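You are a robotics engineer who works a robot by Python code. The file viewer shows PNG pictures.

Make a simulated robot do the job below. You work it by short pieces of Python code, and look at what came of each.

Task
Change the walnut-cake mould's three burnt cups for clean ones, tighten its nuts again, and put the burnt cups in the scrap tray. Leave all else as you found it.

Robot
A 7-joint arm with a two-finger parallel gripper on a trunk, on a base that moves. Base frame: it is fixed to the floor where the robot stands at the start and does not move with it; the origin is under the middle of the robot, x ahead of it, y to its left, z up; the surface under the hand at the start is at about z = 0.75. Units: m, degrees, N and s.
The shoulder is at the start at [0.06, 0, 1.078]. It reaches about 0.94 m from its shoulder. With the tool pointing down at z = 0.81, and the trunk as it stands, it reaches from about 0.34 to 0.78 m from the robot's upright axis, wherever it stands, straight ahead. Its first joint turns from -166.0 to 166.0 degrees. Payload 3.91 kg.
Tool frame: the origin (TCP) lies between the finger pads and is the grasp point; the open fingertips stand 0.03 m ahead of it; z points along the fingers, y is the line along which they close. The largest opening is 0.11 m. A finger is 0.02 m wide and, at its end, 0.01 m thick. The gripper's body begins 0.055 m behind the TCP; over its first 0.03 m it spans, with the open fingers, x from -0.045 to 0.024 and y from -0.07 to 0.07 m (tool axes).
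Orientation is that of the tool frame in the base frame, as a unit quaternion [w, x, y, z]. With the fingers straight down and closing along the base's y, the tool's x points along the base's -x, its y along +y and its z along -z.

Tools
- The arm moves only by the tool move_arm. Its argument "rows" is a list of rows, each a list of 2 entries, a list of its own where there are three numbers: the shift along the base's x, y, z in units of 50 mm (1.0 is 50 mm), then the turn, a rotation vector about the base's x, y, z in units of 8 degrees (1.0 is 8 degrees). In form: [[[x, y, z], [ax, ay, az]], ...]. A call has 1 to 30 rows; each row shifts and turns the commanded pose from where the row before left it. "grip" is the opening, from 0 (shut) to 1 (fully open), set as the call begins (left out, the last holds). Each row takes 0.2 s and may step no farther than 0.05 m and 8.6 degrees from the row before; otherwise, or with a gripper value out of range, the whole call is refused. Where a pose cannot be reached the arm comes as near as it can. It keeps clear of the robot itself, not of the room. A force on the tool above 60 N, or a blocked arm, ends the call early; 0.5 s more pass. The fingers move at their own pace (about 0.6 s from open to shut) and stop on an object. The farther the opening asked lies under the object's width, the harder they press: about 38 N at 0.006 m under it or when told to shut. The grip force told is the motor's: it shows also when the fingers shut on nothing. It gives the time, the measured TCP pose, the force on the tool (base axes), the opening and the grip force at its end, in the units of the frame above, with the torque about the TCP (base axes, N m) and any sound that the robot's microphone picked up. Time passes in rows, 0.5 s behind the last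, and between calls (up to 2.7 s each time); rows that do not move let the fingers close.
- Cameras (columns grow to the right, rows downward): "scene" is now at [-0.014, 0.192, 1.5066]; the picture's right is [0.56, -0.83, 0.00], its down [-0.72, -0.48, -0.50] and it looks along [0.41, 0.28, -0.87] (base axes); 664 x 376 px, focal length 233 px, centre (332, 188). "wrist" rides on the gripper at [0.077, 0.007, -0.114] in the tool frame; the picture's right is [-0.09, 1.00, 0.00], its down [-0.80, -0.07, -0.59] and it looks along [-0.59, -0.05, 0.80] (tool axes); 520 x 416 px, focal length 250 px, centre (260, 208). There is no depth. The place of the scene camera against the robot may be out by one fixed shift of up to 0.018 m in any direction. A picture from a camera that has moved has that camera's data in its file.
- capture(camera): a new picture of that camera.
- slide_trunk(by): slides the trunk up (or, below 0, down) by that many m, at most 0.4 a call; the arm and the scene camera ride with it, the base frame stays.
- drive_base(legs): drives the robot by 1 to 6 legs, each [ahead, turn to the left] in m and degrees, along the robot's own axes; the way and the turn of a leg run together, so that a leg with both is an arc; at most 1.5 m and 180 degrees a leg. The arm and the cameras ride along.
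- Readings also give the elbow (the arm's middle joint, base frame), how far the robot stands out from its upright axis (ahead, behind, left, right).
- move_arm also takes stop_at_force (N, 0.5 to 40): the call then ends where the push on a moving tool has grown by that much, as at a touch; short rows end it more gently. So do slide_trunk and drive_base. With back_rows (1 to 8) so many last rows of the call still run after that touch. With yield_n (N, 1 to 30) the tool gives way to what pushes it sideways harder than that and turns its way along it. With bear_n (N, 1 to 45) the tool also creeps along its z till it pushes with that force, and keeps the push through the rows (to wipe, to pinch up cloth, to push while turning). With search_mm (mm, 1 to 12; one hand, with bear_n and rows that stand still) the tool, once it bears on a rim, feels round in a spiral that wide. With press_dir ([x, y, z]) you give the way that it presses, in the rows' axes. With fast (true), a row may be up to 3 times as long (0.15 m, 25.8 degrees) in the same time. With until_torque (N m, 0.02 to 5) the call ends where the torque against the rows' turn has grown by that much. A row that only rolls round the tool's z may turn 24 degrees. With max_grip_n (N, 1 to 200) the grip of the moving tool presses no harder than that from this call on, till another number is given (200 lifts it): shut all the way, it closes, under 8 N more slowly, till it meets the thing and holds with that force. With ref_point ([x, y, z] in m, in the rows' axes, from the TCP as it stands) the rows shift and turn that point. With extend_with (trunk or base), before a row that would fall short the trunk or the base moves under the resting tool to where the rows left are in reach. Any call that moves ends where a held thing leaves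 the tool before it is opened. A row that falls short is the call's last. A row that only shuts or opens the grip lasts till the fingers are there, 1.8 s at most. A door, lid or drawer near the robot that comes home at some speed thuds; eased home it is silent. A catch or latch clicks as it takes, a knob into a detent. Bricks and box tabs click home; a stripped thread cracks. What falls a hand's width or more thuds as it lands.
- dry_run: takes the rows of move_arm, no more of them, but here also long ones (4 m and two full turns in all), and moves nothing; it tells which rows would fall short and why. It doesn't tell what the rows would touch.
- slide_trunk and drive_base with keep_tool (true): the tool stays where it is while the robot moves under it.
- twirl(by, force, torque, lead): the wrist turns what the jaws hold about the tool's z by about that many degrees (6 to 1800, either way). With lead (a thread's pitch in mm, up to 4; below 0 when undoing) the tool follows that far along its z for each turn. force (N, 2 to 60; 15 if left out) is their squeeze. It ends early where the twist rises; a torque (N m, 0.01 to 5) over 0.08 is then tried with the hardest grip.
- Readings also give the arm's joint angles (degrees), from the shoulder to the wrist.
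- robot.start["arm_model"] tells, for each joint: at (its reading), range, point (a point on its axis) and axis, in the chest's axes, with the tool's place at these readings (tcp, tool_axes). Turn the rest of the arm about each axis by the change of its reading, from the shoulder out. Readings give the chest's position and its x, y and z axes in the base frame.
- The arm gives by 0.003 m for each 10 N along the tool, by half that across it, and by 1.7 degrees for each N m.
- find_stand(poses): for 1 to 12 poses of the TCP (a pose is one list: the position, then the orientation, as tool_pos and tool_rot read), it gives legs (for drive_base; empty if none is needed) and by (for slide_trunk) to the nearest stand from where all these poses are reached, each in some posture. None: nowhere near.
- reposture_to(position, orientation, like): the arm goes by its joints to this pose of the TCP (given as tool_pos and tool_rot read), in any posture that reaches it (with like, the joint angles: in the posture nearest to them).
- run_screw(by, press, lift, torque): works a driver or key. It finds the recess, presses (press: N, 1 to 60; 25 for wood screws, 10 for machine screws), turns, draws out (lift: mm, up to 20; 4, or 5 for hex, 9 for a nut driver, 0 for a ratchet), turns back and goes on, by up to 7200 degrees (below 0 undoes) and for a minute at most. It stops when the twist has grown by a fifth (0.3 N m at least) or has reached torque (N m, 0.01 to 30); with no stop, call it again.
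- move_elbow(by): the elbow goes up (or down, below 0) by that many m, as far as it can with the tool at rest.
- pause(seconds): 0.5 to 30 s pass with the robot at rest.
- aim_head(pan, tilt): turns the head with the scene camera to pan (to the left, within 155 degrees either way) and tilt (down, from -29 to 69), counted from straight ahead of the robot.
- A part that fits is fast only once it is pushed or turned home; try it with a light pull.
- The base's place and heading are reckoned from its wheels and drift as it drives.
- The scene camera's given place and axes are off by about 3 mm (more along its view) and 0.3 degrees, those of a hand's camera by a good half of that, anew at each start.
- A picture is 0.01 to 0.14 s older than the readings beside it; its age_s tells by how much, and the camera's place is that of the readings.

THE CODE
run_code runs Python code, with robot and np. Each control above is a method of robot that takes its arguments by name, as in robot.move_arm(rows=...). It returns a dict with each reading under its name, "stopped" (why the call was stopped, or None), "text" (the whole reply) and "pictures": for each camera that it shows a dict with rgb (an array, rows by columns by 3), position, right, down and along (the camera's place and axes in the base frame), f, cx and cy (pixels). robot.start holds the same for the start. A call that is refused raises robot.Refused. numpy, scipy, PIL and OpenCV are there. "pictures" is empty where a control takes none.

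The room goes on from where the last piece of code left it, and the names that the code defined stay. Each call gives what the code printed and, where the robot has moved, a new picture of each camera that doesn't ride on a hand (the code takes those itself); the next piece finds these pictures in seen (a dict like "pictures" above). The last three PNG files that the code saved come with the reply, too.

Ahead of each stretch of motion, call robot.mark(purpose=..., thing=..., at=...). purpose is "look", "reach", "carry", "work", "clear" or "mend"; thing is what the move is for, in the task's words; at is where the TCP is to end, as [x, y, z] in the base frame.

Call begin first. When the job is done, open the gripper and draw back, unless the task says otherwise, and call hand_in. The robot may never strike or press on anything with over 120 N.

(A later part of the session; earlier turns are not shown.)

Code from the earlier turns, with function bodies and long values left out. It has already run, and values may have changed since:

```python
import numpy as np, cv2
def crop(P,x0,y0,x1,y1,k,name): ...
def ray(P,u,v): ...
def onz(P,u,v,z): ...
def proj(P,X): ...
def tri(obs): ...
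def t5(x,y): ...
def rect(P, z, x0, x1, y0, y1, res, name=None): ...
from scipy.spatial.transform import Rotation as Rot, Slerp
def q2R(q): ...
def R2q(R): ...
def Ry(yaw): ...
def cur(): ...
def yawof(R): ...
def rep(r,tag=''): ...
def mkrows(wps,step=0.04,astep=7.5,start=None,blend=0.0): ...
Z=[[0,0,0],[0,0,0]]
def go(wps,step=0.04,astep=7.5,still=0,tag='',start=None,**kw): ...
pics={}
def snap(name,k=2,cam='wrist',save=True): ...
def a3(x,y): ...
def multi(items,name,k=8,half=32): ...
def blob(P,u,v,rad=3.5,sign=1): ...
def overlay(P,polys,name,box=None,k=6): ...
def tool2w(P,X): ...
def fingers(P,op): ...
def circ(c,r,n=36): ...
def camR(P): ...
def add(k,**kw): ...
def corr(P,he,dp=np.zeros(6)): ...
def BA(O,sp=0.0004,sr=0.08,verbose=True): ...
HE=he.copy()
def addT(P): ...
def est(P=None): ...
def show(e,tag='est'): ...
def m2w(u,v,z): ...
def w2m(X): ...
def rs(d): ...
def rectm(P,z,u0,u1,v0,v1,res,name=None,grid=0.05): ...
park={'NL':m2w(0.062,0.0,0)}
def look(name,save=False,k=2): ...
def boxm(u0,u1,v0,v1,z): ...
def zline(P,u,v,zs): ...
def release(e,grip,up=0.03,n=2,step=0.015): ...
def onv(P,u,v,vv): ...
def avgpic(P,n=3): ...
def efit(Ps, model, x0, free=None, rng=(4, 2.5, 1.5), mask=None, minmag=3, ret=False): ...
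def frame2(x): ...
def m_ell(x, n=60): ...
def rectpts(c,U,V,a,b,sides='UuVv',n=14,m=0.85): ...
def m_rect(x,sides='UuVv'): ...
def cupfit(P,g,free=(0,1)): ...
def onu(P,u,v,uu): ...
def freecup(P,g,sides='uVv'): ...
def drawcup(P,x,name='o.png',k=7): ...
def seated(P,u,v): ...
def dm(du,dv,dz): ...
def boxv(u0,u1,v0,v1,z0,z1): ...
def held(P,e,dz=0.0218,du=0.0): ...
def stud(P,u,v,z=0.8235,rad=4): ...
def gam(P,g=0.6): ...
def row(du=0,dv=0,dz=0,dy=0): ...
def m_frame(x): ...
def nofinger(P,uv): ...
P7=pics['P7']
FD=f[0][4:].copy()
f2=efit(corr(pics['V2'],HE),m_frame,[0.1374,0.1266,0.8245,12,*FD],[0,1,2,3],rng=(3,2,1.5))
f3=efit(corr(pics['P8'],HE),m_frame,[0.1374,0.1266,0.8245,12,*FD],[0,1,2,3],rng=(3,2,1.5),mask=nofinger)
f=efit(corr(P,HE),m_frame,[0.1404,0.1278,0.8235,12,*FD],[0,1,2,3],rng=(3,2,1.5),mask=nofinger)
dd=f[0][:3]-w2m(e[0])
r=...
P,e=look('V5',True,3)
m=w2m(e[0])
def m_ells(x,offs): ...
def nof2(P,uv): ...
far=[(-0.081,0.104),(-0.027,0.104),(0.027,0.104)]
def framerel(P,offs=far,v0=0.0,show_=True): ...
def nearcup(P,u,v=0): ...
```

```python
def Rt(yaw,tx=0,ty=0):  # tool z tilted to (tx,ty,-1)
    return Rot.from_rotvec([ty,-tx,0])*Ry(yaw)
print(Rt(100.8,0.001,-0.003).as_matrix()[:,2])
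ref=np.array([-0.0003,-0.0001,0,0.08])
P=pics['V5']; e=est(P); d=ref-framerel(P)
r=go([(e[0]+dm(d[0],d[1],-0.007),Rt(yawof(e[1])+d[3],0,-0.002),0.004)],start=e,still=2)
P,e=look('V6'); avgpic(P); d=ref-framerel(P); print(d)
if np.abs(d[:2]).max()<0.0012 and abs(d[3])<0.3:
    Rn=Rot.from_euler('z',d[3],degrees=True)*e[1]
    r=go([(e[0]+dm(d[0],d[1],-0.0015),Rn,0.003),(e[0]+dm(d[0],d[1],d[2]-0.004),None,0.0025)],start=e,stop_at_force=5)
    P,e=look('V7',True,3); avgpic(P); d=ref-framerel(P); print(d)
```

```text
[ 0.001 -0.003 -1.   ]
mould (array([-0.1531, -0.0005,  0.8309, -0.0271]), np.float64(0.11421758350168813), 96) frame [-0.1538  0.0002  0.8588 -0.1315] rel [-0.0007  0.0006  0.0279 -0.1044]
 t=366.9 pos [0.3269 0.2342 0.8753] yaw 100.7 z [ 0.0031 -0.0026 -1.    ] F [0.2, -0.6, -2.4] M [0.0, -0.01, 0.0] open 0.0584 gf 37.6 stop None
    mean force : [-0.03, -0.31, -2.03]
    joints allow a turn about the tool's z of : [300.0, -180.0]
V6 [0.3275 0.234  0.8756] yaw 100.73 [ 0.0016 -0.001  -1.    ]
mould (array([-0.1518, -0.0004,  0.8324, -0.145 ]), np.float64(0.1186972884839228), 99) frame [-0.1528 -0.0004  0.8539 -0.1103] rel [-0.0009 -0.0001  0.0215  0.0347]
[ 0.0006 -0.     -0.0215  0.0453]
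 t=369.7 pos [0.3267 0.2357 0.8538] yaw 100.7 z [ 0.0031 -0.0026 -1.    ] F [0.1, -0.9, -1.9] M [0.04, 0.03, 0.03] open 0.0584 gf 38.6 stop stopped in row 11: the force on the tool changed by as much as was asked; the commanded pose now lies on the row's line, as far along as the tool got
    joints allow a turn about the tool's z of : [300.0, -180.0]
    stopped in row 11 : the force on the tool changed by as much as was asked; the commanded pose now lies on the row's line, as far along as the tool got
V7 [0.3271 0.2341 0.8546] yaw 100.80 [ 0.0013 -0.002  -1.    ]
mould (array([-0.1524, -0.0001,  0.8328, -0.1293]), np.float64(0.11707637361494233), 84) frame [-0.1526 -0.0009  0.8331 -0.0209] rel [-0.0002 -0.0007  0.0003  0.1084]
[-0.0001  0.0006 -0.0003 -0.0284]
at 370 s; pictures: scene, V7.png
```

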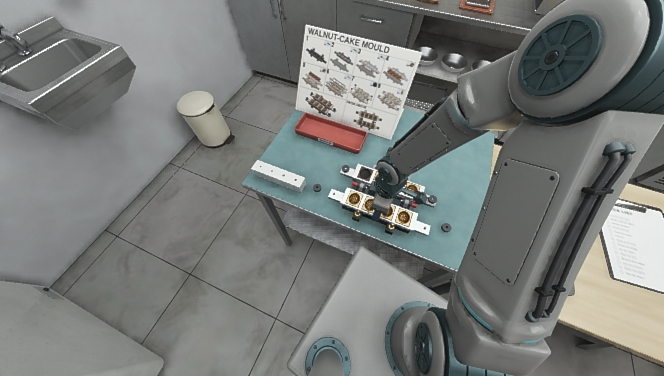

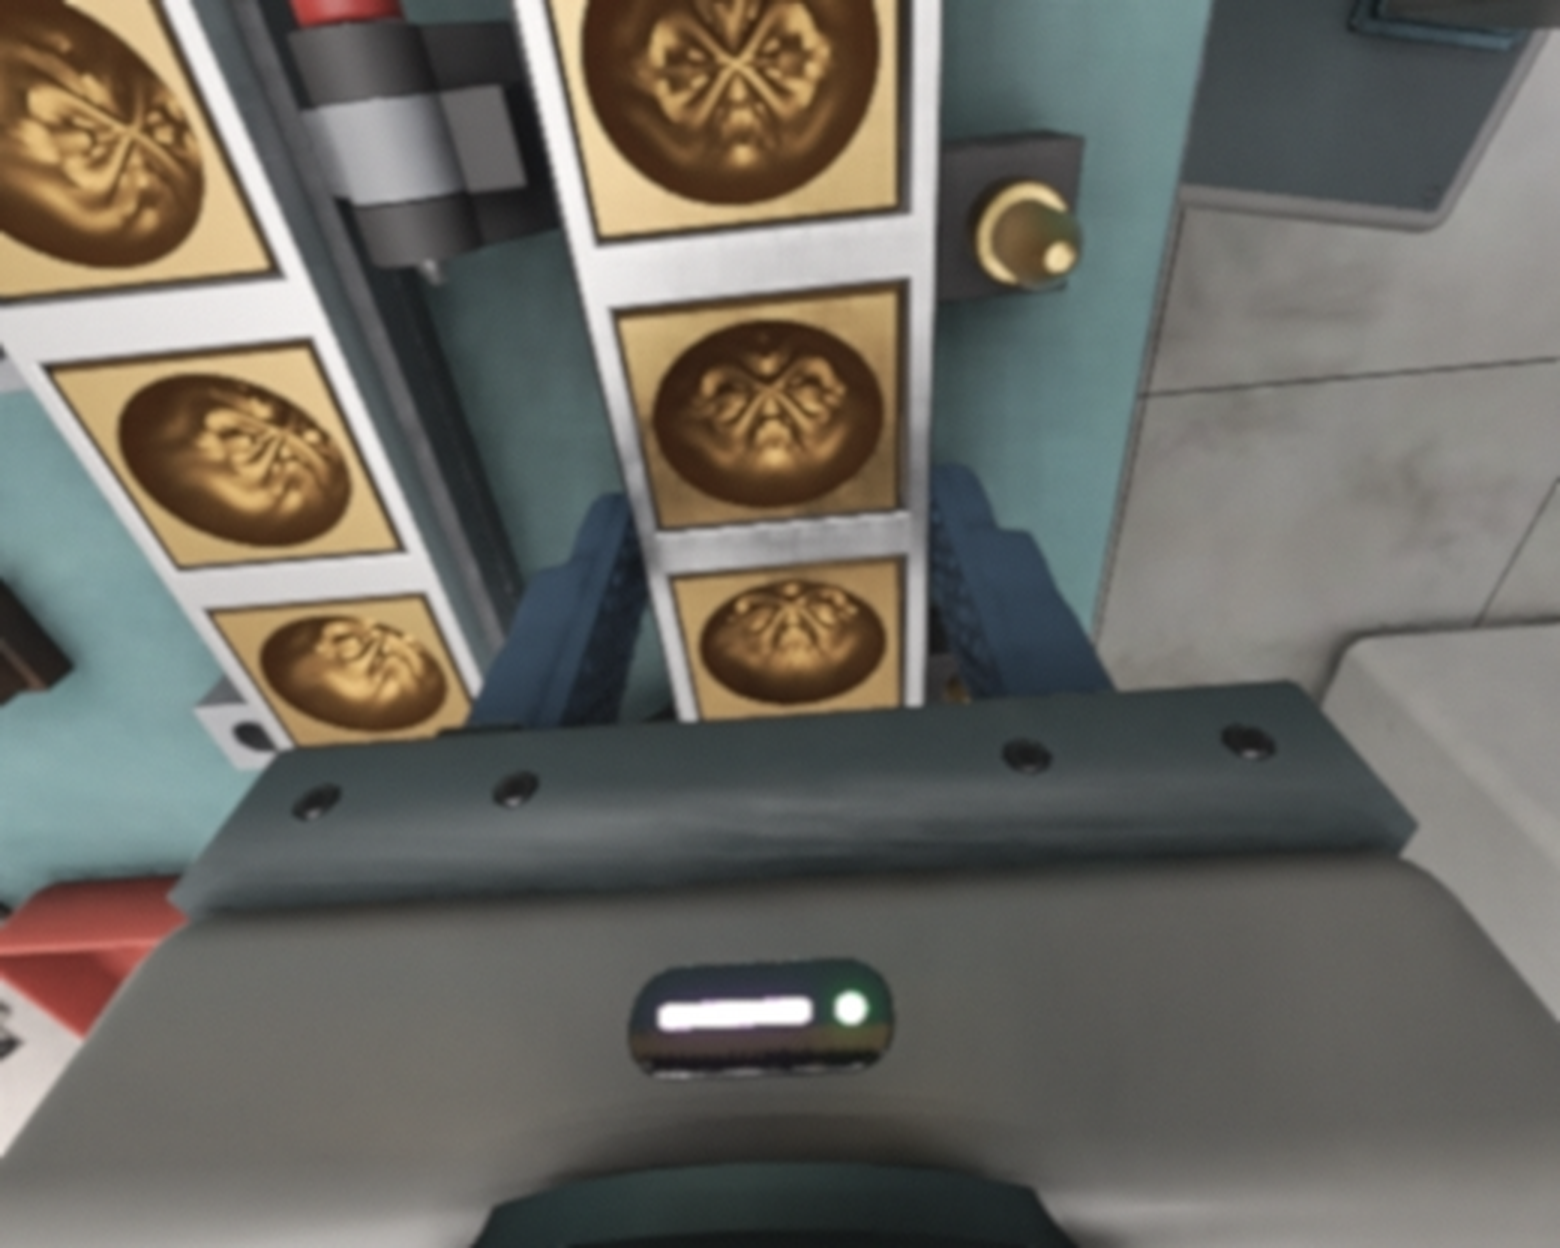

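```python
e=est(pics['V7'])
robot.mark(purpose='clear',thing='near retaining frame of the mould',at=(e[0]+[0,0,0.035]).tolist())
e1=release(e,0.64,0.035,step=0.018)
FRw=m2w(-0.304,0.1035,0.8435)
robot.mark(purpose='reach',thing='far right nut of the mould',at=FRw.tolist())
r=go([(m2w(-0.175,0.016,0.905),92,0.03),(m2w(-0.285,0.092,0.905),58),(m2w(-0.304,0.1035,0.872),45,0.02)],start=e1,still=2,grip=0.35,astep=8)
P,e=look('W1',True,2); s=stud(P,-0.304,0.1035,rad=3.5); print(s)
r=go([(m2w(s[0],s[1],0.8445),45)],step=0.011,start=e,still=1,stop_at_force=8)
P,e=look('W2',True,2); s=stud(P,-0.304,0.1035,rad=3); print(s,w2m(e[0]),r['joint angles'])
```

```text
release t=371.1 pos [0.3281 0.2351 0.8876] yaw 100.7 z [ 0.0031 -0.0026 -1.    ] F [0.1, 0.3, 0.1] M [0.01, 0.01, 0.02] open 0.0709 gf 0.0 stop None
    joints allow a turn about the tool's z of : [290.0, -180.0]
 t=373.4 pos [0.4583 0.1049 0.8704] yaw 45.2 z [-0.0055 -0.0023 -1.    ] F [0.9, -0.1, -0.4] M [-0.01, -0.05, 0.0] open 0.0388 gf 0.0 stop None
    mean force : [0.21, -0.07, -0.29]
    joints allow a turn about the tool's z of : [260.0, -200.0]
W1 [0.4592 0.1057 0.8714] yaw 45.18 [-0.0049 -0.0011 -1.    ]
[-0.3038  0.1038  0.8235]
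 t=374.9 pos [0.4566 0.1064 0.8443] yaw 44.8 z [ 0.0011  0.0026 -1.    ] F [-0.4, 0.3, -0.2] M [-0.01, 0.01, 0.01] open 0.0388 gf 0.0 stop None
    joints allow a turn about the tool's z of : [260.0, -200.0]
W2 [0.4581 0.1066 0.8442] yaw 44.78 [ 0.0021  0.0048 -1.    ]
[-0.3038  0.1037  0.8235] [-0.3029  0.1036  0.8442] [-5.5, 36.2, 10.9, 123.7, -17.3, 21.3, -14.2]
at 375 s; pictures: scene, W1.png, W2.png
```

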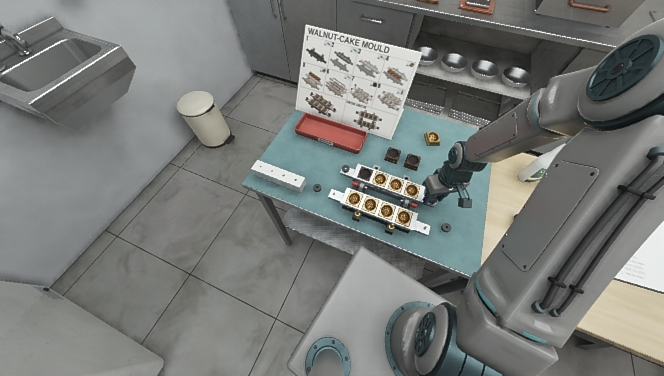

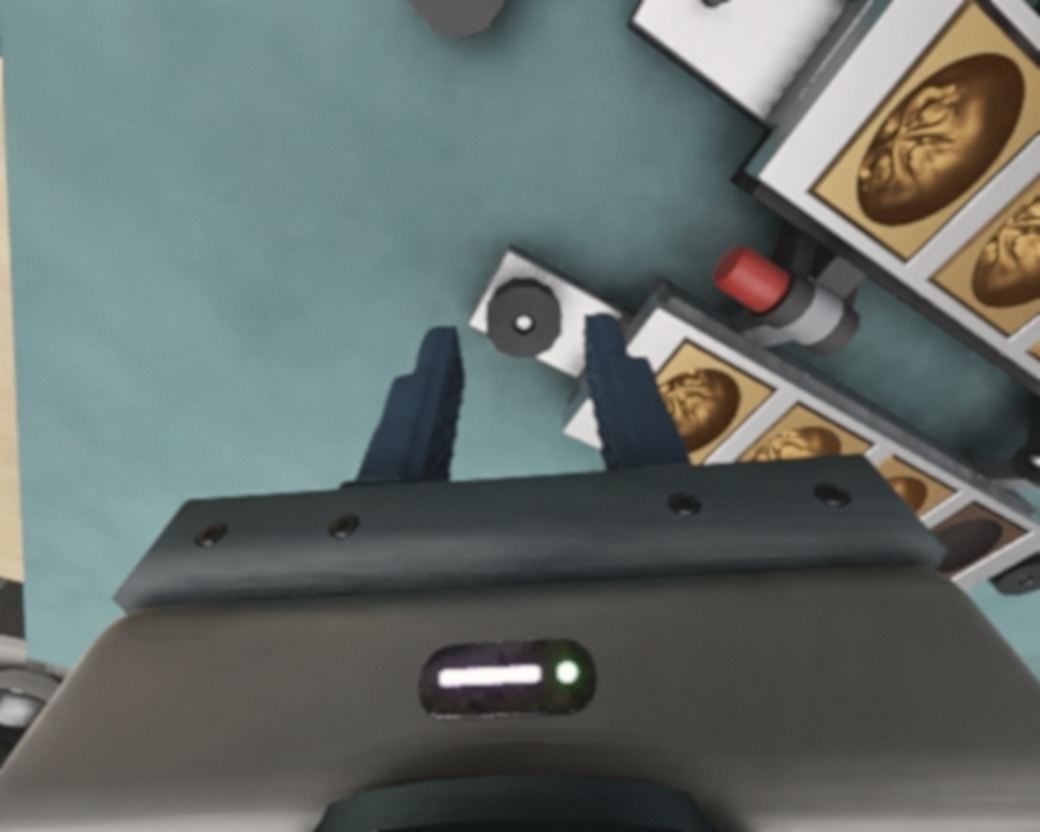

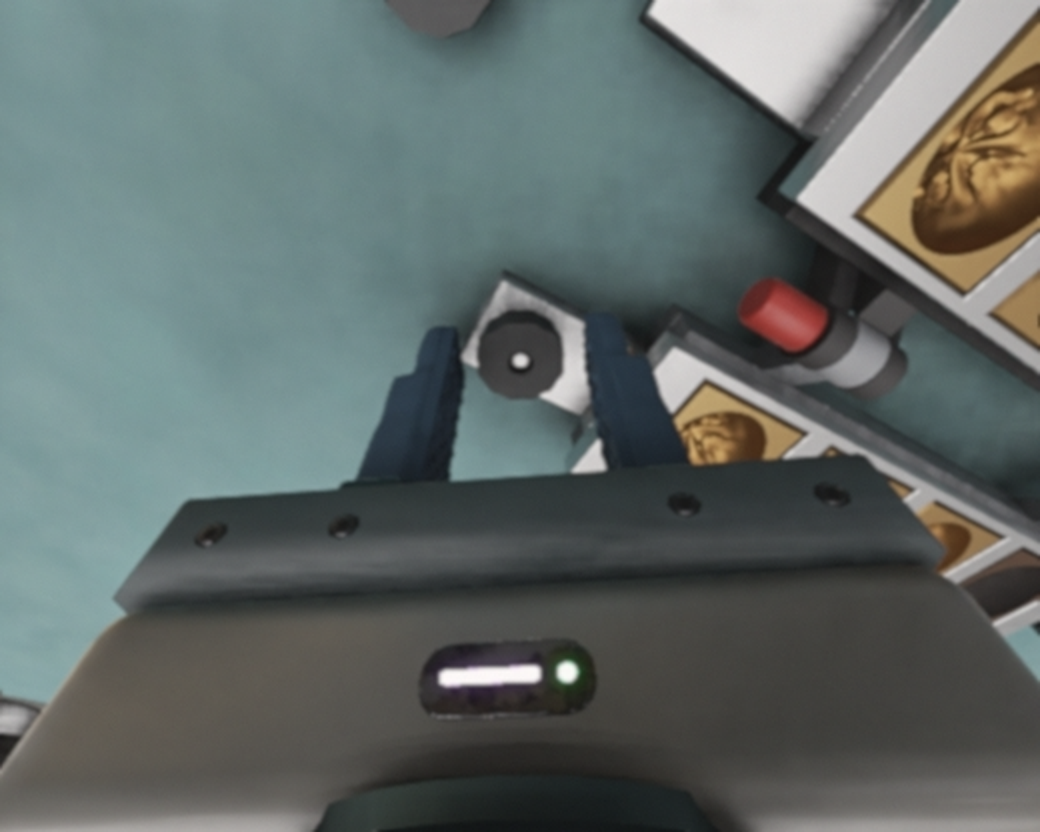

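```python
robot.mark(purpose='work',thing='far right nut: undo',at=(FRw+[0,0,0.008]).tolist())
r=rep(robot.twirl(by=-1080,force=20,torque=0.8,lead=-1.0)); print(r['joint angles'])
if not r['stopped']:
    r=rep(robot.twirl(by=-720,force=15,lead=-1.0)); print(r['joint angles'])
P,e=look('W3',True,2)
```

```text
t=444.1 pos [0.4582 0.1064 0.848 ] yaw -135.2 z [ 0.0001 -0.0108 -0.9999] F [-0.3, -0.1, 0.2] M [-0.01, 0.0, 0.01] open 0.0416 gf 0.1 stop None
    mean force : [0.16, -0.24, -0.41]
    fingers rolled : -1080.0
    strokes : 7
[24.2, 47.8, 48.4, 123.5, -62.8, 39.3, -155.5]
 t=472.7 pos [0.458  0.1056 0.8537] yaw -134.6 z [ 0.0069 -0.0166 -0.9998] F [-0.4, 0.3, -0.9] M [0.01, 0.01, 0.02] open 0.0258 gf 13.7 stop it has come off its thread and is still held
    fingers rolled : -360.0
    strokes : 3
[24.3, 46.7, 48.6, 123.6, -62.0, 39.4, -156.5]
W3 [0.4595 0.1057 0.8534] yaw -134.57 [ 0.0076 -0.0173 -0.9998]
at 473 s; pictures: scene, W3.png
```

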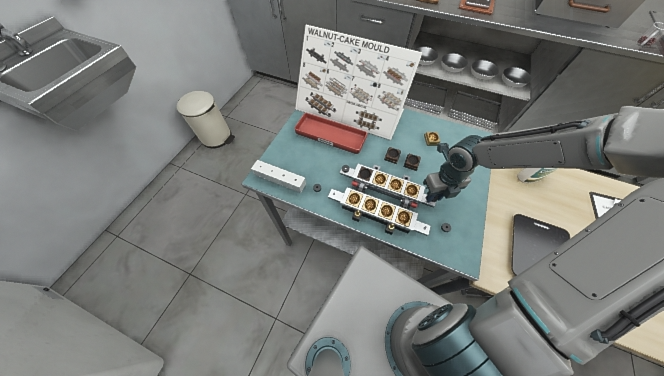

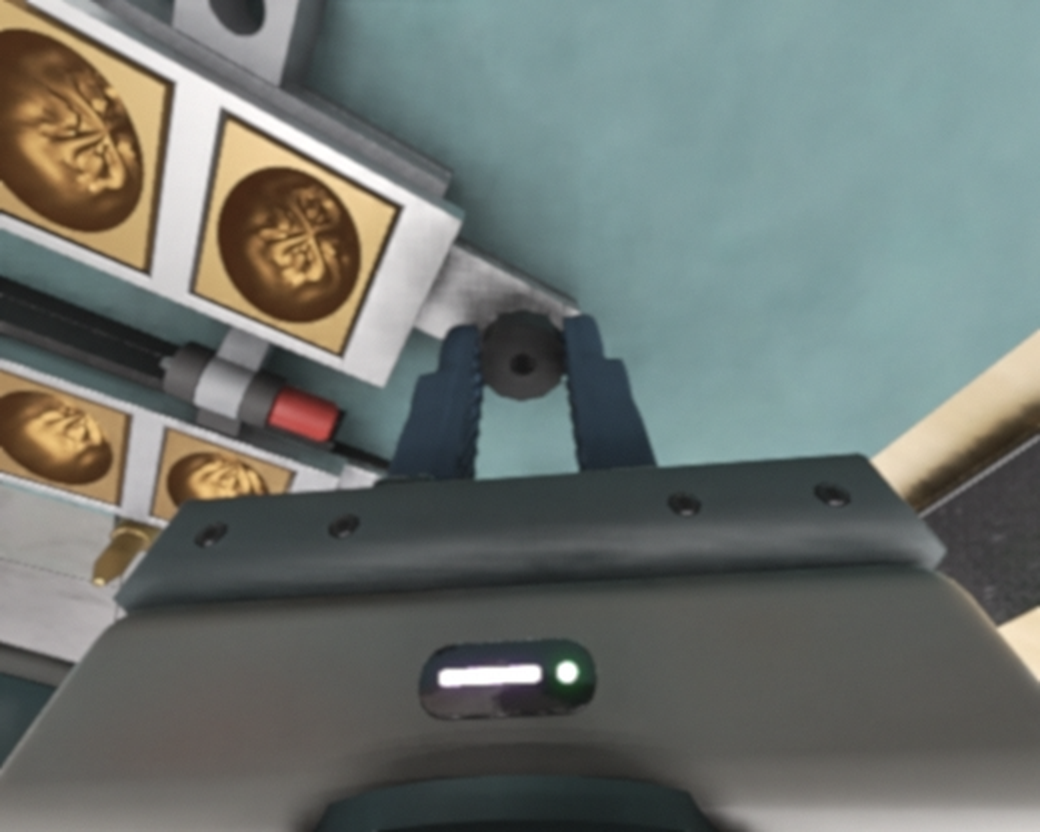

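```python
pk=m2w(-0.365,0.115,0)
robot.mark(purpose='carry',thing='far right nut',at=[pk[0],pk[1],0.833])
r=go([(e[0]+[0,0,0.016],e[1],0.008),([*m2w(-0.33,0.108,0)[:2],0.872],208),([pk[0],pk[1],0.86],184),([pk[0],pk[1],0.841],168)],step=0.02,astep=8.2,start=e)
P,e=look('W4')
r=go([([pk[0],pk[1],0.828],165)],step=0.004,start=e,stop_at_force=3)
P,e=look('W5',True); park['FR']=e[0].copy()
assert r['stopped'] and abs(e[0][2]-0.8325)<0.003
robot.mark(purpose='clear',thing='far right nut',at=(e[0]+[0,0,0.03]).tolist())
e1=release(e,0.35)
FLw=m2w(0,0.104,0.8435)
robot.mark(purpose='reach',thing='far left nut of the mould',at=FLw.tolist())
r=go([(m2w(-0.34,0.113,0.892),155),(m2w(-0.30,0.11,0.905),146),(m2w(-0.03,0.104,0.905),86),(m2w(-0.005,0.104,0.89),76),(m2w(0,0.104,0.872),70)],start=e1,still=2,astep=8)
P,e=look('X1',True,2); s=stud(P,0,0.104,rad=3.5); print(s)
r=go([(m2w(s[0],s[1],0.8445),70)],step=0.011,start=e,still=1,stop_at_force=8)
P,e=look('X2',True,2); s=stud(P,0,0.104,rad=3); print(s,w2m(e[0]),r['joint angles'])
```

```text
t=475.1 pos [0.4825 0.0458 0.8399] yaw 167.9 z [ 0.0022  0.0018 -1.    ] F [0.5, -0.7, -0.4] M [-0.01, 0.0, 0.0] open 0.0252 gf 36.4 stop None
    joints allow a turn about the tool's z of : [360.0, -70.0]
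W4 [0.4825 0.0462 0.8412] yaw 167.97 [ 0.0007  0.0016 -1.    ]
 t=476.5 pos [0.4788 0.0474 0.832 ] yaw 166.1 z [ 0. -0. -1.] F [0.3, 0.3, -0.1] M [-0.02, 0.01, 0.04] open 0.0252 gf 36.4 stop stopped in row 4: the force on the tool changed by as much as was asked; the commanded pose now lies on the row's line, as far along as the tool got
    joints allow a turn about the tool's z of : [360.0, -70.0]
    stopped in row 4 : the force on the tool changed by as much as was asked; the commanded pose now lies on the row's line, as far along as the tool got
W5 [0.48   0.0496 0.8318] yaw 166.14 [ 0.0004 -0.0008 -1.    ]
release t=477.9 pos [0.4789 0.0474 0.8609] yaw 165.6 z [ 0. -0. -1.] F [0.2, 0.0, -0.4] M [0.06, -0.01, 0.0] open 0.038 gf 0.1 stop None
    joints allow a turn about the tool's z of : [360.0, -70.0]
 t=481.4 pos [0.4013 0.4055 0.871 ] yaw 69.6 z [-0.0021 -0.0039 -1.    ] F [-0.2, -0.6, 0.0] M [-0.02, 0.02, 0.01] open 0.038 gf 0.0 stop None
    mean force : [0.25, 0.25, -0.38]
    joints allow a turn about the tool's z of : [240.0, -200.0]
X1 [0.4008 0.4052 0.8706] yaw 69.61 [-0.002  -0.0043 -1.    ]
[-0.0006  0.1037  0.8235]
 t=482.9 pos [0.4009 0.4028 0.8452] yaw 69.8 z [ 0.0033  0.0023 -1.    ] F [0.1, -0.1, 1.0] M [0.02, 0.01, 0.02] open 0.038 gf 0.0 stop None
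    joints allow a turn about the tool's z of : [240.0, -200.0]
X2 [0.4015 0.4026 0.8441] yaw 69.75 [ 0.0043  0.0015 -1.    ]
[-0.0006  0.1047  0.8235] [-0.0016  0.1036  0.8441] [-37.6, 46.7, 16.6, 100.2, -20.9, 35.9, -3.4]
at 483 s; pictures: scene, W5.png, X1.png, X2.png
```

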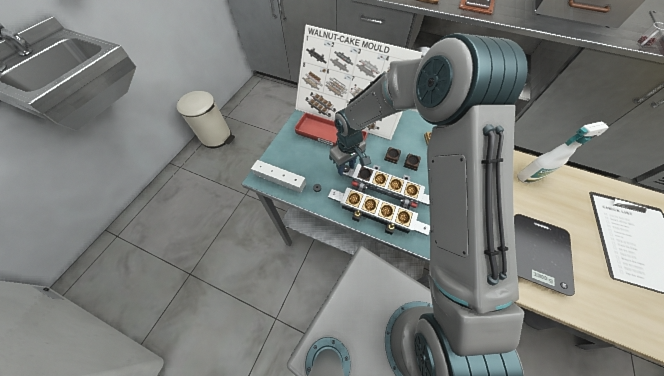

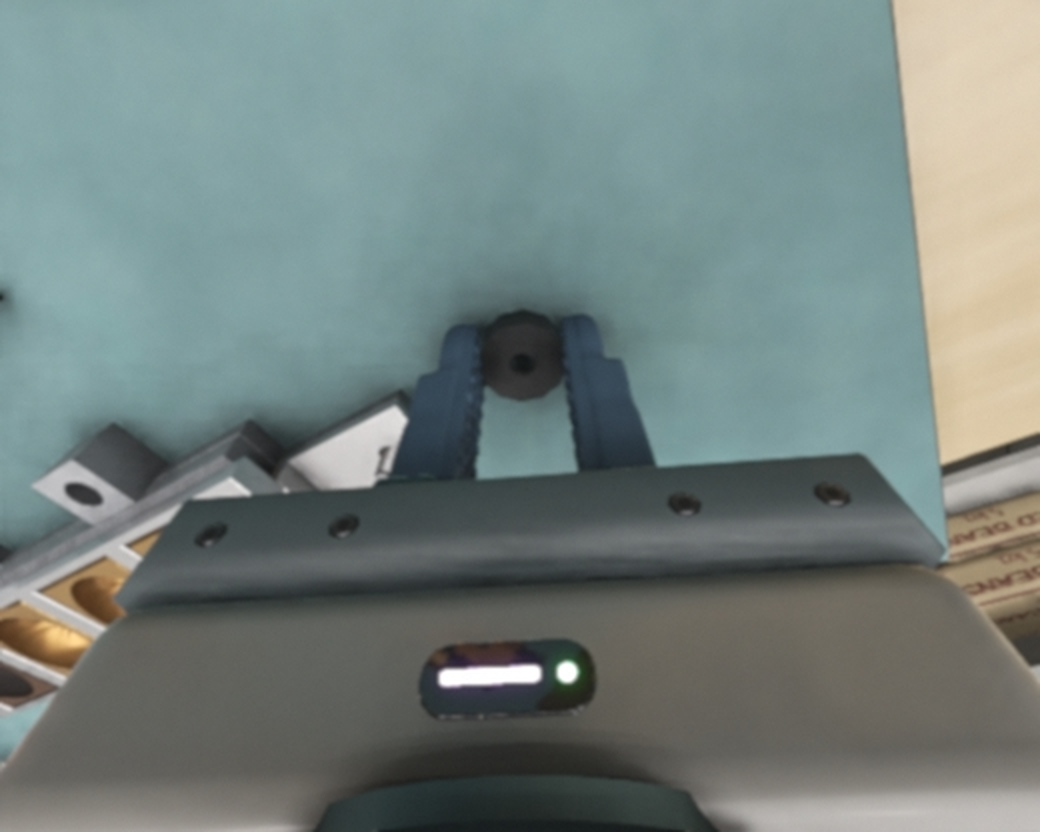

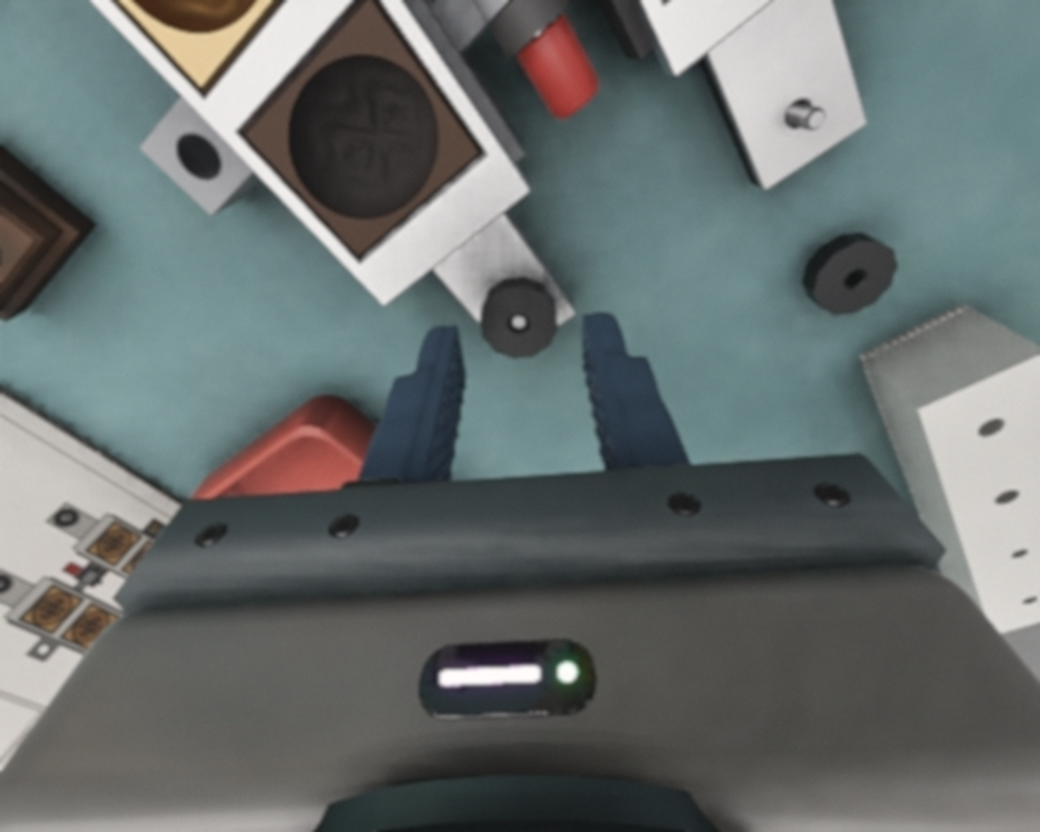

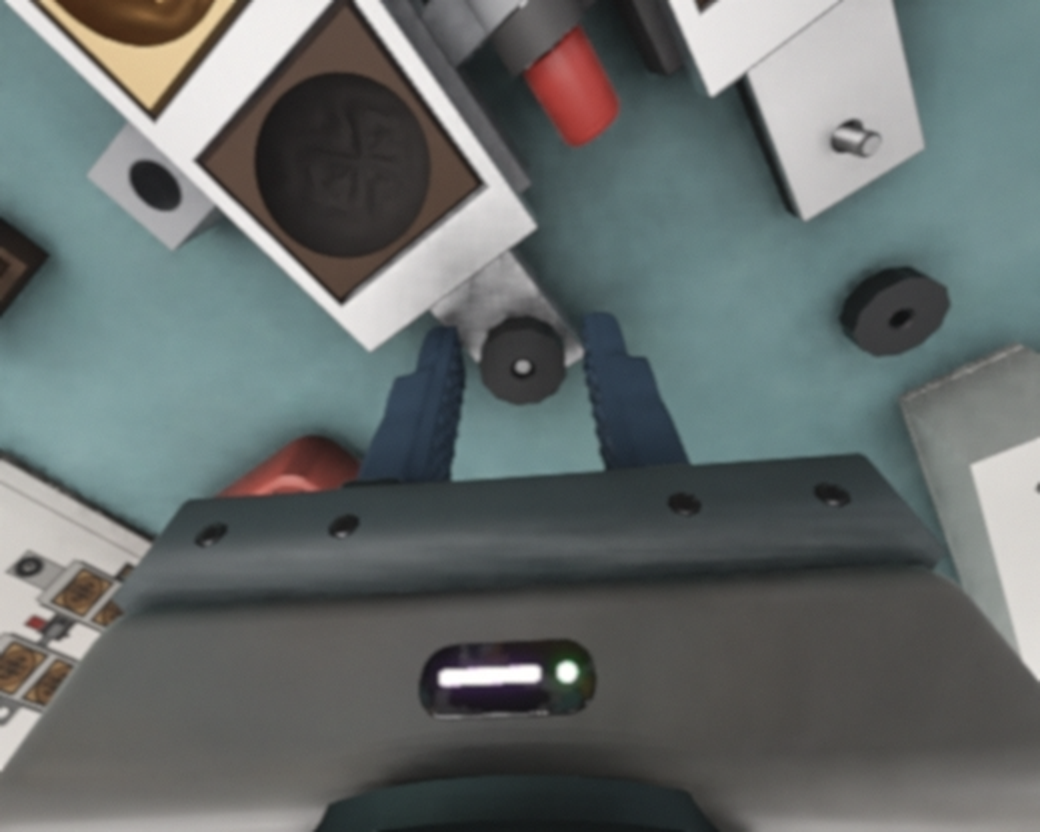

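```python
r=go([(e[0]+dm(0.001,0.001,0),None)],start=e)
robot.mark(purpose='work',thing='far left nut: undo',at=(FLw+[0,0,0.008]).tolist())
r=rep(robot.twirl(by=-1080,force=20,torque=0.8,lead=-1.0)); print(r['joint angles'])
if not r['stopped']:
    r=rep(robot.twirl(by=-720,force=15,lead=-1.0)); print(r['joint angles'])
P,e=look('X3',True,2)
```

```text
t=483.1 pos [0.401  0.4029 0.8453] yaw 69.8 z [ 0.0033  0.0023 -1.    ] F [-0.3, 0.2, -0.4] M [-0.01, 0.01, 0.01] open 0.038 gf 0.1 stop None
    joints allow a turn about the tool's z of : [240.0, -200.0]
 t=554.9 pos [0.402  0.4045 0.8484] yaw -108.8 z [-0.0065 -0.0047 -1.    ] F [0.0, 0.4, 0.2] M [-0.01, -0.01, -0.02] open 0.0416 gf 0.0 stop None
    mean force : [-0.31, -0.22, -0.01]
    fingers rolled : -1080.0
    strokes : 7
[-15.0, 59.2, 51.2, 99.0, -57.2, 52.6, -159.8]
 t=595.6 pos [0.4018 0.4056 0.8537] yaw -109.1 z [-0.0019 -0.0112 -0.9999] F [-0.8, -0.3, -0.6] M [0.01, -0.03, 0.01] open 0.0256 gf 14.2 stop it has come off its thread and is still held
    fingers rolled : -540.0
    strokes : 4
[-15.3, 58.1, 50.8, 99.1, -56.2, 52.8, -160.1]
X3 [0.4035 0.4053 0.8543] yaw -109.02 [-0.0027 -0.0104 -0.9999]
at 596 s; pictures: scene, X3.png
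```

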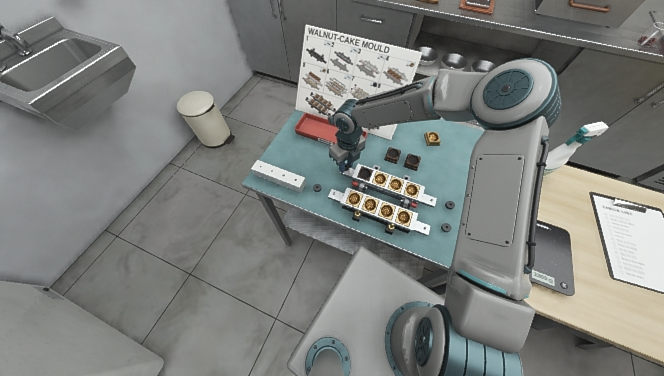

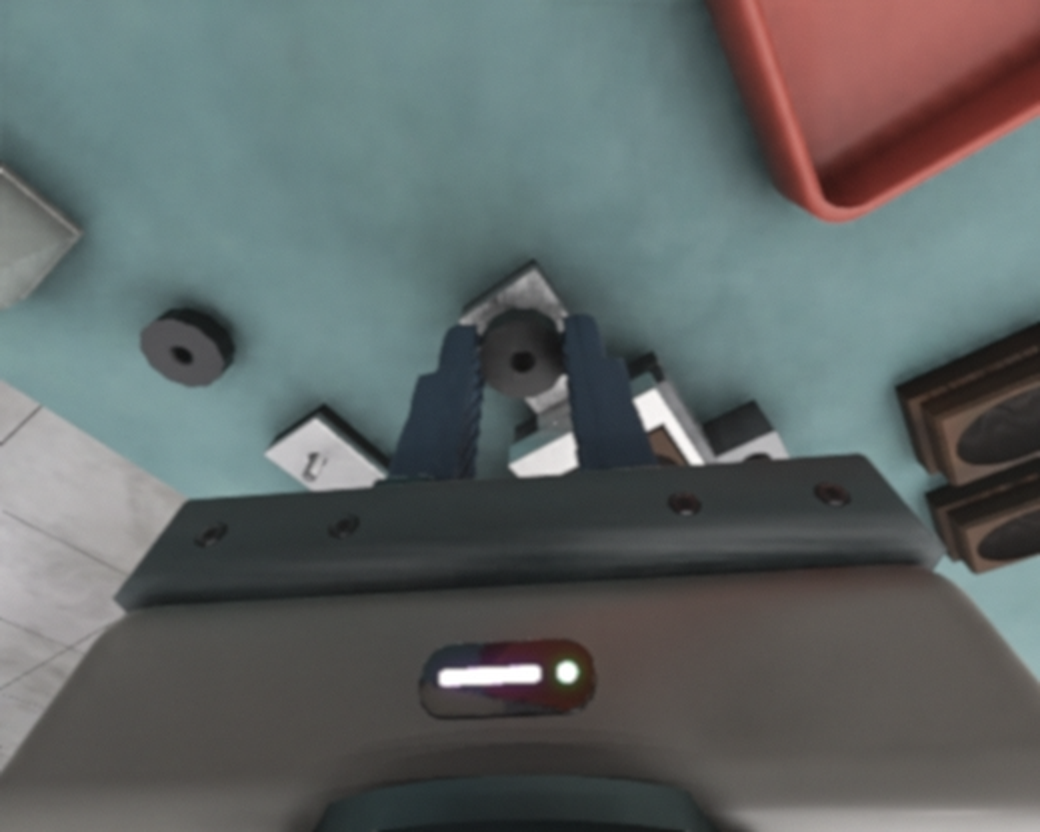

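```python
pk=m2w(0.055,0.066,0)
robot.mark(purpose='carry',thing='far left nut',at=[pk[0],pk[1],0.833])
r=go([(e[0]+[0,0,0.016],e[1],0.008),([*m2w(0.022,0.09,0)[:2],0.873],228),([pk[0],pk[1],0.861],204),([pk[0],pk[1],0.842],184)],step=0.02,astep=8.2,start=e)
P,e=look('X4')
r=go([([pk[0],pk[1],0.828],182)],step=0.004,start=e,stop_at_force=3)
P,e=look('X5'); park['FL']=e[0].copy()
assert r['stopped'] and abs(e[0][2]-0.8325)<0.003
robot.mark(purpose='clear',thing='far left nut',at=(e[0]+[0,0,0.03]).tolist())
e1=release(e,0.35)
robot.mark(purpose='reach',thing='far retaining frame of the mould',at=m2w(-0.152,0.104,0.8535).tolist())
r=go([(m2w(0.035,0.07,0.893),167),(m2w(0.0,0.077,0.905),152),(m2w(-0.13,0.102,0.905),109),(m2w(-0.152,0.104,0.878),100.8,0.018)],start=e1,still=2,astep=8,grip=0.68,max_grip_n=40)
P,e=look('Y1',True,3); avgpic(P); print(w2m(e[0]))
f=efit(corr(P,HE),m_frame,[-0.152,0.104,0.832,0,*FD],[0,1,2,3],rng=(3,2,1.5),mask=nofinger); print(f)
```

```text
t=598.3 pos [0.3522 0.4506 0.8437] yaw -175.8 z [ 0.004   0.0001 -1.    ] F [-0.4, -0.5, -0.1] M [-0.04, 0.02, 0.03] open 0.0255 gf 36.9 stop None
    joints allow a turn about the tool's z of : [340.0, -90.0]
X4 [0.3523 0.4505 0.8448] yaw -175.83 [ 0.0031 -0.0025 -1.    ]
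 t=599.7 pos [0.3547 0.4514 0.8341] yaw -177.4 z [-0.0021  0.004  -1.    ] F [0.9, -0.1, 0.7] M [0.03, -0.05, 0.02] open 0.0255 gf 37.2 stop stopped in row 5: the force on the tool changed by as much as was asked; the commanded pose now lies on the row's line, as far along as the tool got
    joints allow a turn about the tool's z of : [340.0, -90.0]
    stopped in row 5 : the force on the tool changed by as much as was asked; the commanded pose now lies on the row's line, as far along as the tool got
X5 [0.3549 0.4512 0.8341] yaw -177.24 [-0.0013  0.0048 -1.    ]
release t=601.2 pos [0.3519 0.4495 0.8638] yaw -177.8 z [-0.0021  0.004  -1.    ] F [0.3, -0.4, 0.2] M [0.01, -0.02, 0.03] open 0.0383 gf 0.0 stop None
    joints allow a turn about the tool's z of : [340.0, -90.0]
 t=604.1 pos [0.4285 0.2548 0.8758] yaw 100.7 z [-0.0015  0.0013 -1.    ] F [0.7, 0.4, -0.2] M [0.03, -0.02, -0.01] open 0.0753 gf 0.1 stop None
    mean force : [0.57, -0.16, -0.25]
    joints allow a turn about the tool's z of : [290.0, -160.0]
Y1 [0.4287 0.2528 0.876 ] yaw 100.58 [-0.0022  0.0022 -1.    ]
[-0.1538  0.1022  0.876 ]
(array([-0.1528,  0.1035,  0.8319, -0.0071,  0.0295,  0.026 ,  0.0046,  0.054 ]), np.float64(0.12446664980891209), 179)
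at 604 s; pictures: scene, Y1.png
```

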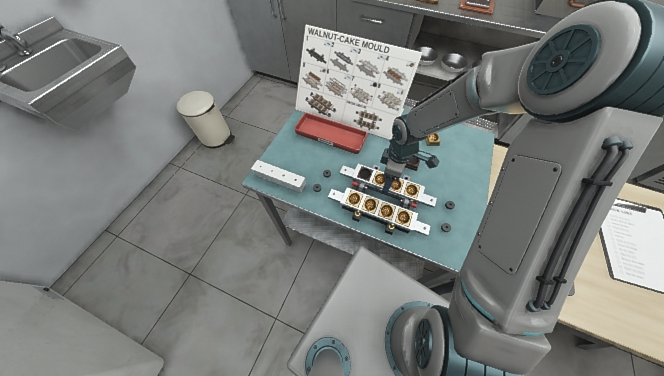

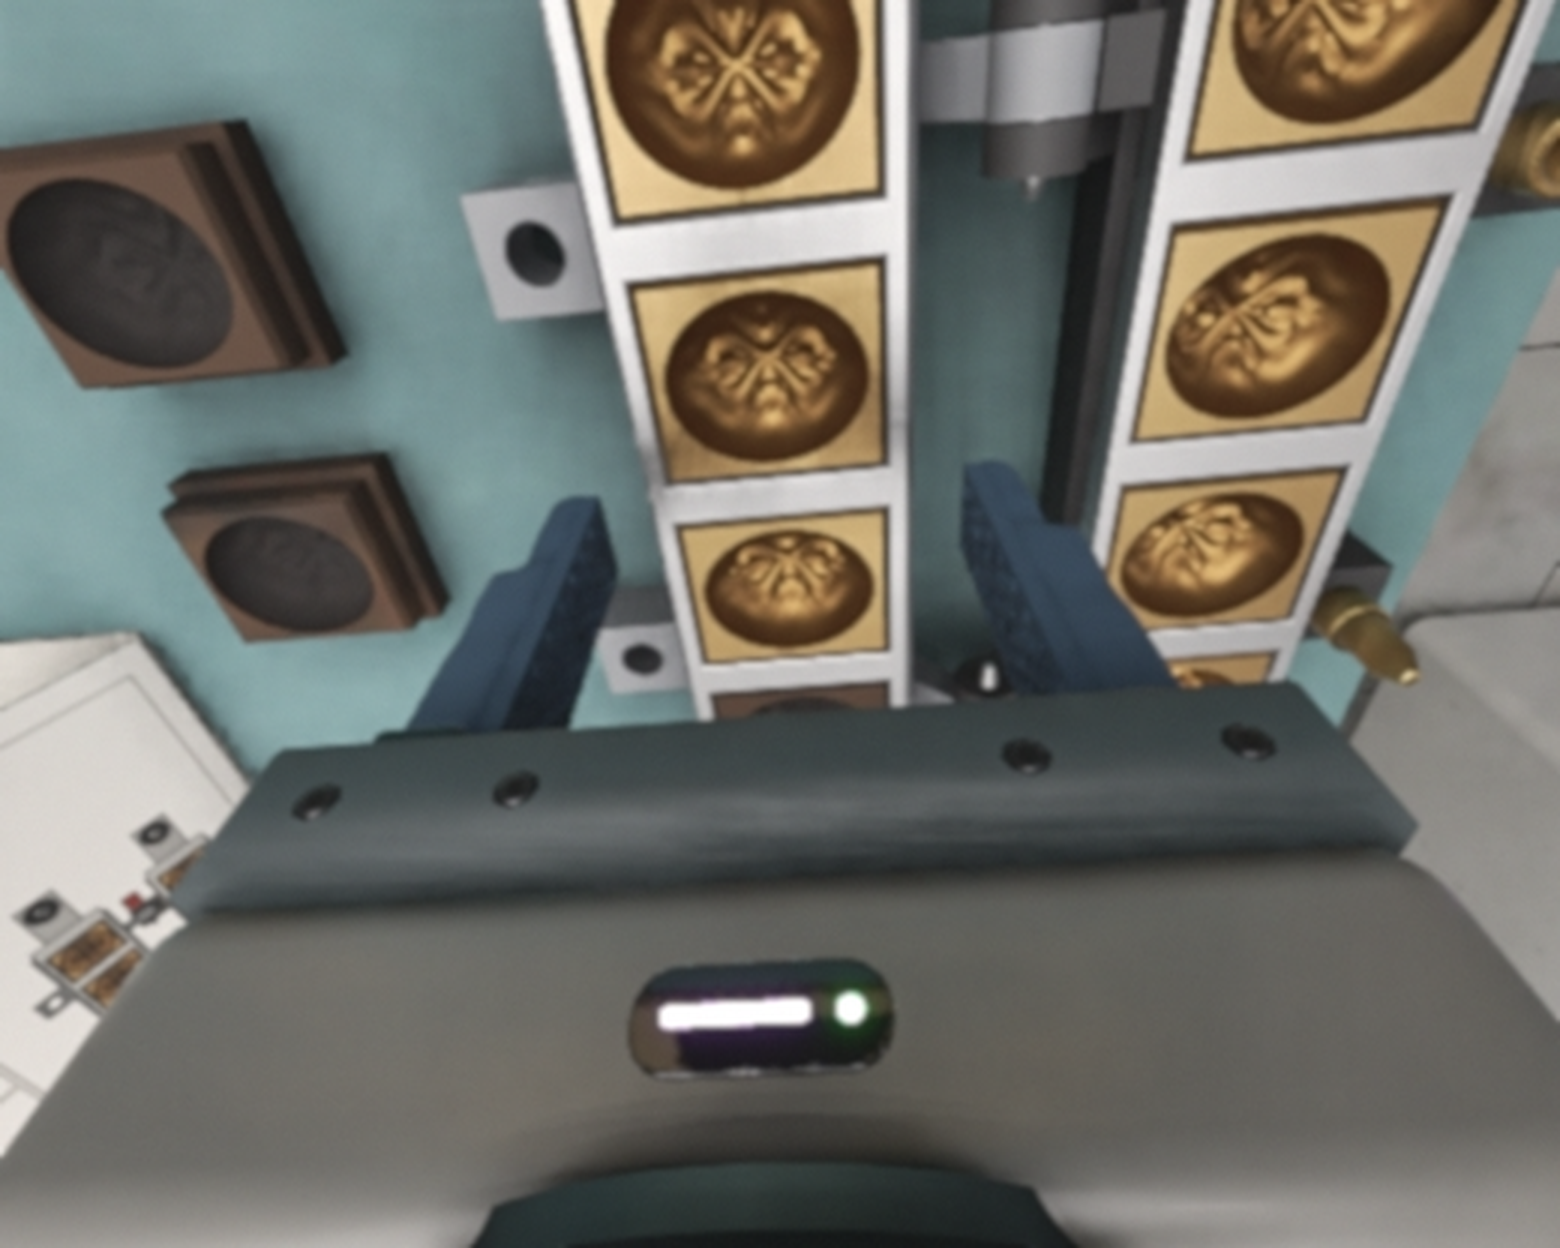

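```python
near=[(-0.081,-0.104),(-0.027,-0.104),(0.027,-0.104)]
def nof3(P,uv): return nofinger(P,uv)&~((uv[:,1]>172)&(uv[:,0]>300)&(uv[:,0]<368+(uv[:,1]-172)*0.5))
def framerel2(P):
    Pc=corr(P,HE); e=est(P); m=w2m(e[0])
    a=efit(Pc,lambda x:m_ells(x,near),[-0.152,0.104,0.832,0],[0,1,2,3],rng=(4,2,1.5),mask=lambda P,uv:~((uv[:,1]>172)&(uv[:,0]<368+(uv[:,1]-172)*0.5)))
    b=efit(Pc,m_frame,[m[0],m[1],m[2]-0.0218,yawof(e[1])-100.8,*FD],[0,1,2,3],rng=(3,2,1.5),mask=nofinger)
    rel=b[0][:4]-a[0][:4]; print('mould',a,'frame',b[0][:4],'inhand',b[0][:3]-m,'rel',rel); return rel,b[0][:3]-m
r=go([(m2w(-0.1528,0.1035,0.8542),100.8)],step=0.009,start=e,stop_at_force=8,still=1)
P,e=look('Y2'); avgpic(P); ref2,dd=framerel2(P)
if not(-0.0238<dd[2]<-0.0208):
    r=go([(e[0]+[0,0,dd[2]+0.0222],None)],start=e,still=1)
r=rep(robot.move_arm(rows=[Z]*3,grip=0.0,max_grip_n=40))
P,e=look('Y3'); avgpic(P); framerel2(P)
assert 0.056<r['opening']<0.061
robot.mark(purpose='carry',thing='far retaining frame of the mould',at=m2w(0.14,0.13,0.845).tolist())
r=go([(e[0]+[0,0,0.024],None,0.004)],start=e,stop_at_force=10,still=2)
P,e=look('Y4',True,2); print(w2m(e[0]))
```

```text
t=605.5 pos [0.4288 0.2537 0.8542] yaw 100.7 z [-0.0015  0.0013 -1.    ] F [-0.7, 0.0, 0.6] M [0.0, 0.01, 0.03] open 0.0753 gf 0.0 stop None
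    joints allow a turn about the tool's z of : [290.0, -160.0]
Y2 [0.4301 0.2529 0.8541] yaw 100.71 [-0.0014  0.0011 -1.    ]
mould (array([-0.1528,  0.1043,  0.8334,  0.1961]), np.float64(0.12487436149856192), 106) frame [-0.1531  0.1046  0.8322  0.035 ] inhand [ 0.0009  0.001  -0.022 ] rel [-0.0003  0.0003 -0.0012 -0.1611]
 t=606.5 pos [0.4287 0.2538 0.8542] yaw 100.7 z [-0.0015  0.0013 -1.    ] F [0.6, -0.9, 0.3] M [0.03, 0.08, 0.07] open 0.0588 gf 38.0 stop None
    mean force : [0.29, -0.02, 0.42]
    joints allow a turn about the tool's z of : [290.0, -160.0]
Y3 [0.43   0.2529 0.8542] yaw 100.74 [-0.0023  0.0007 -1.    ]
mould (array([-0.1528,  0.1042,  0.8335,  0.2039]), np.float64(0.13468648753513152), 107) frame [-0.1531  0.1037  0.8323  0.0269] inhand [ 0.0007  0.0002 -0.0219] rel [-0.0003 -0.0005 -0.0012 -0.177 ]
 t=608.3 pos [0.429  0.2536 0.8784] yaw 100.7 z [-0.0015  0.0013 -1.    ] F [0.0, 0.0, -2.5] M [-0.01, -0.03, 0.01] open 0.0588 gf 38.0 stop None
    mean force : [0.13, 0.13, -1.43]
    joints allow a turn about the tool's z of : [290.0, -160.0]
Y4 [0.4298 0.2536 0.8781] yaw 100.72 [-0.0021  0.0022 -1.    ]
[-0.1532  0.1034  0.8781]
at 608 s; pictures: scene, Y4.png
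```

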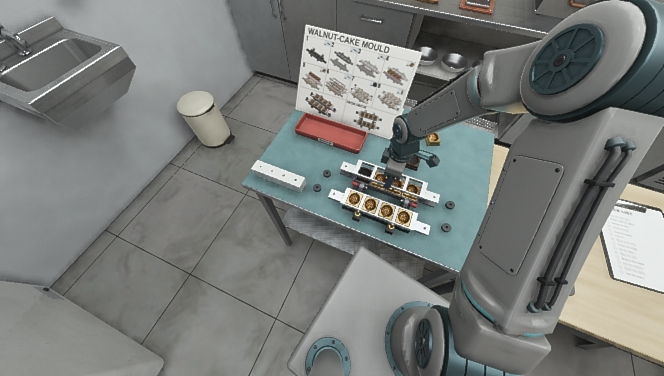

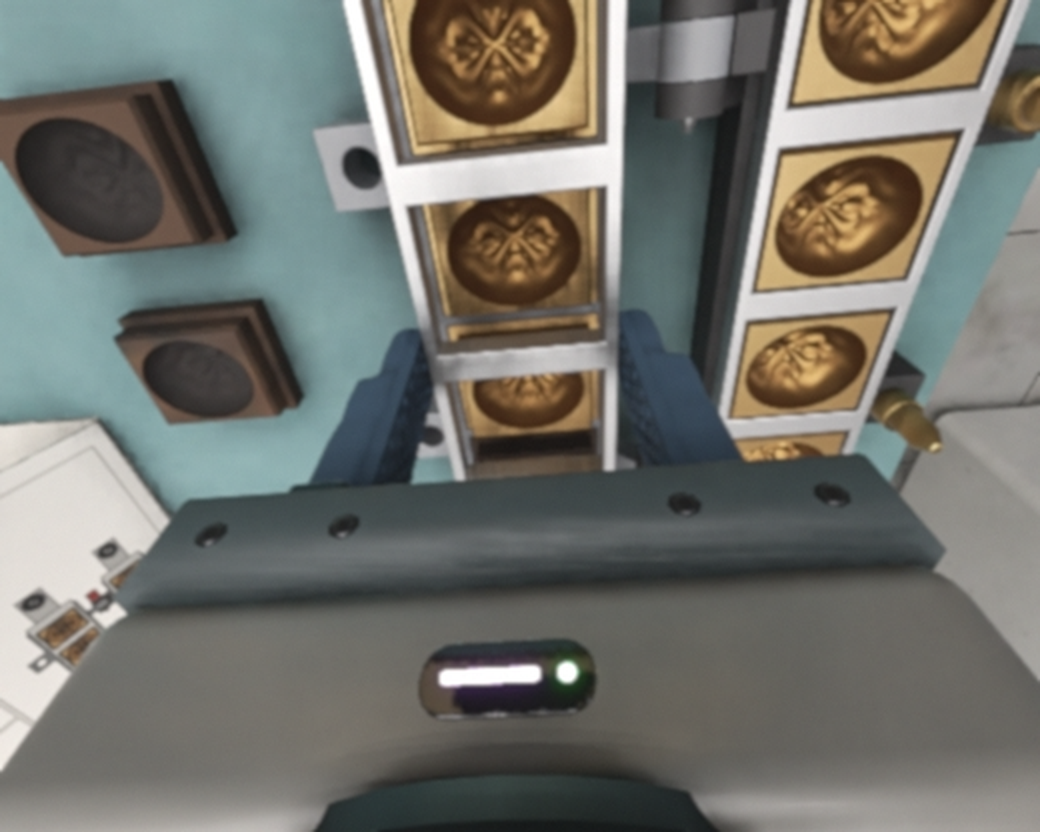

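```python
r=go([(e[0]+[0,0,0.018],None,0.018),(m2w(-0.13,0.106,0.908),101.5,0.025),(m2w(0.11,0.126,0.908),111.5,0.035),(m2w(0.14,0.129,0.895),112.8,0.02),(m2w(0.14,0.129,0.857),112.8,0.014)],start=e)
P,e=look('Y5'); print(w2m(e[0]))
r=go([(m2w(0.14,0.129,0.840),112.8,0.003)],start=e,stop_at_force=4)
P,e=look('Y6'); print(w2m(e[0])); park['frameF']=e
assert r['stopped'] and abs(e[0][2]-0.846)<0.003
robot.mark(purpose='clear',thing='far retaining frame of the mould',at=(e[0]+[0,0,0.03]).tolist())
e1=release(e,0.66)
robot.mark(purpose='reach',thing='third burnt cup',at=m2w(-0.057,0.104,0.8538).tolist())
r=go([(m2w(0.115,0.126,0.895),111.5,0.03),(m2w(-0.04,0.106,0.895),102),(m2w(-0.057,0.104,0.877),100.8,0.014)],start=e1,still=2,grip=0.54)
P,e=look('Z1',True,3); avgpic(P); print(w2m(e[0]))
bx=seated(P,-0.071,0.104); sx=seated(P,-0.125,0.104)
overlay(corr(P,HE),[boxm(-.067,-.047,.0645,.0745,.8235),boxm(-.067,-.047,.1335,.1435,.8235)],'o.png',(160,60,380,240),6)
```

```text
t=611.8 pos [0.4001 0.549  0.8586] yaw 112.8 z [ 0.0011  0.0017 -1.    ] F [-0.2, 0.0, -1.5] M [0.02, -0.02, -0.05] open 0.0588 gf 38.4 stop None
    joints allow a turn about the tool's z of : [250.0, -150.0]
Y5 [0.4009 0.547  0.8595] yaw 112.90 [ 0.0003  0.0013 -1.    ]
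[0.1404 0.13   0.8595]
 t=613.6 pos [0.3992 0.548  0.8459] yaw 112.8 z [-0.0006  0.0028 -1.    ] F [0.6, -0.9, -1.4] M [0.02, 0.0, 0.03] open 0.0588 gf 37.9 stop stopped in row 7: the force on the tool changed by as much as was asked; the commanded pose now lies on the row's line, as far along as the tool got
    joints allow a turn about the tool's z of : [250.0, -150.0]
    stopped in row 7 : the force on the tool changed by as much as was asked; the commanded pose now lies on the row's line, as far along as the tool got
Y6 [0.3982 0.5484 0.8466] yaw 112.88 [-0.0002  0.0032 -1.    ]
[0.1423 0.1276 0.8466]
release t=614.9 pos [0.4003 0.5462 0.8766] yaw 113.0 z [ 0.0072 -0.0072 -0.9999] F [0.2, 0.7, -0.3] M [-0.01, -0.01, 0.0] open 0.0725 gf 0.0 stop None
    joints allow a turn about the tool's z of : [250.0, -150.0]
 t=617.2 pos [0.4143 0.3476 0.8776] yaw 100.5 z [ 0.0033 -0.0054 -1.    ] F [0.8, 0.1, 0.4] M [0.01, 0.0, -0.01] open 0.0597 gf 0.0 stop None
    mean force : [0.34, -0.1, -0.08]
    joints allow a turn about the tool's z of : [280.0, -170.0]
Z1 [0.4143 0.3455 0.8775] yaw 100.59 [ 0.0032 -0.0068 -1.    ]
[-0.06    0.1054  0.8775]
seated (array([-0.0723,  0.1032,  0.8338,  0.    ,  0.0183,  0.0218]), np.float64(0.019026470567794378), 55) (array([-0.0723,  0.1034,  0.8238, -0.2025,  0.025 ,  0.0283]), np.float64(0.012178007331470012), 28)
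seated (array([-0.1258,  0.1032,  0.833 ,  0.    ,  0.0183,  0.0218]), np.float64(0.010649936944360186), 60) (array([-0.1258,  0.1032,  0.823 , -0.0014,  0.025 ,  0.0277]), np.float64(0.006207159151557379), 27)
at 617 s; pictures: scene, Z1.png, o.png
```

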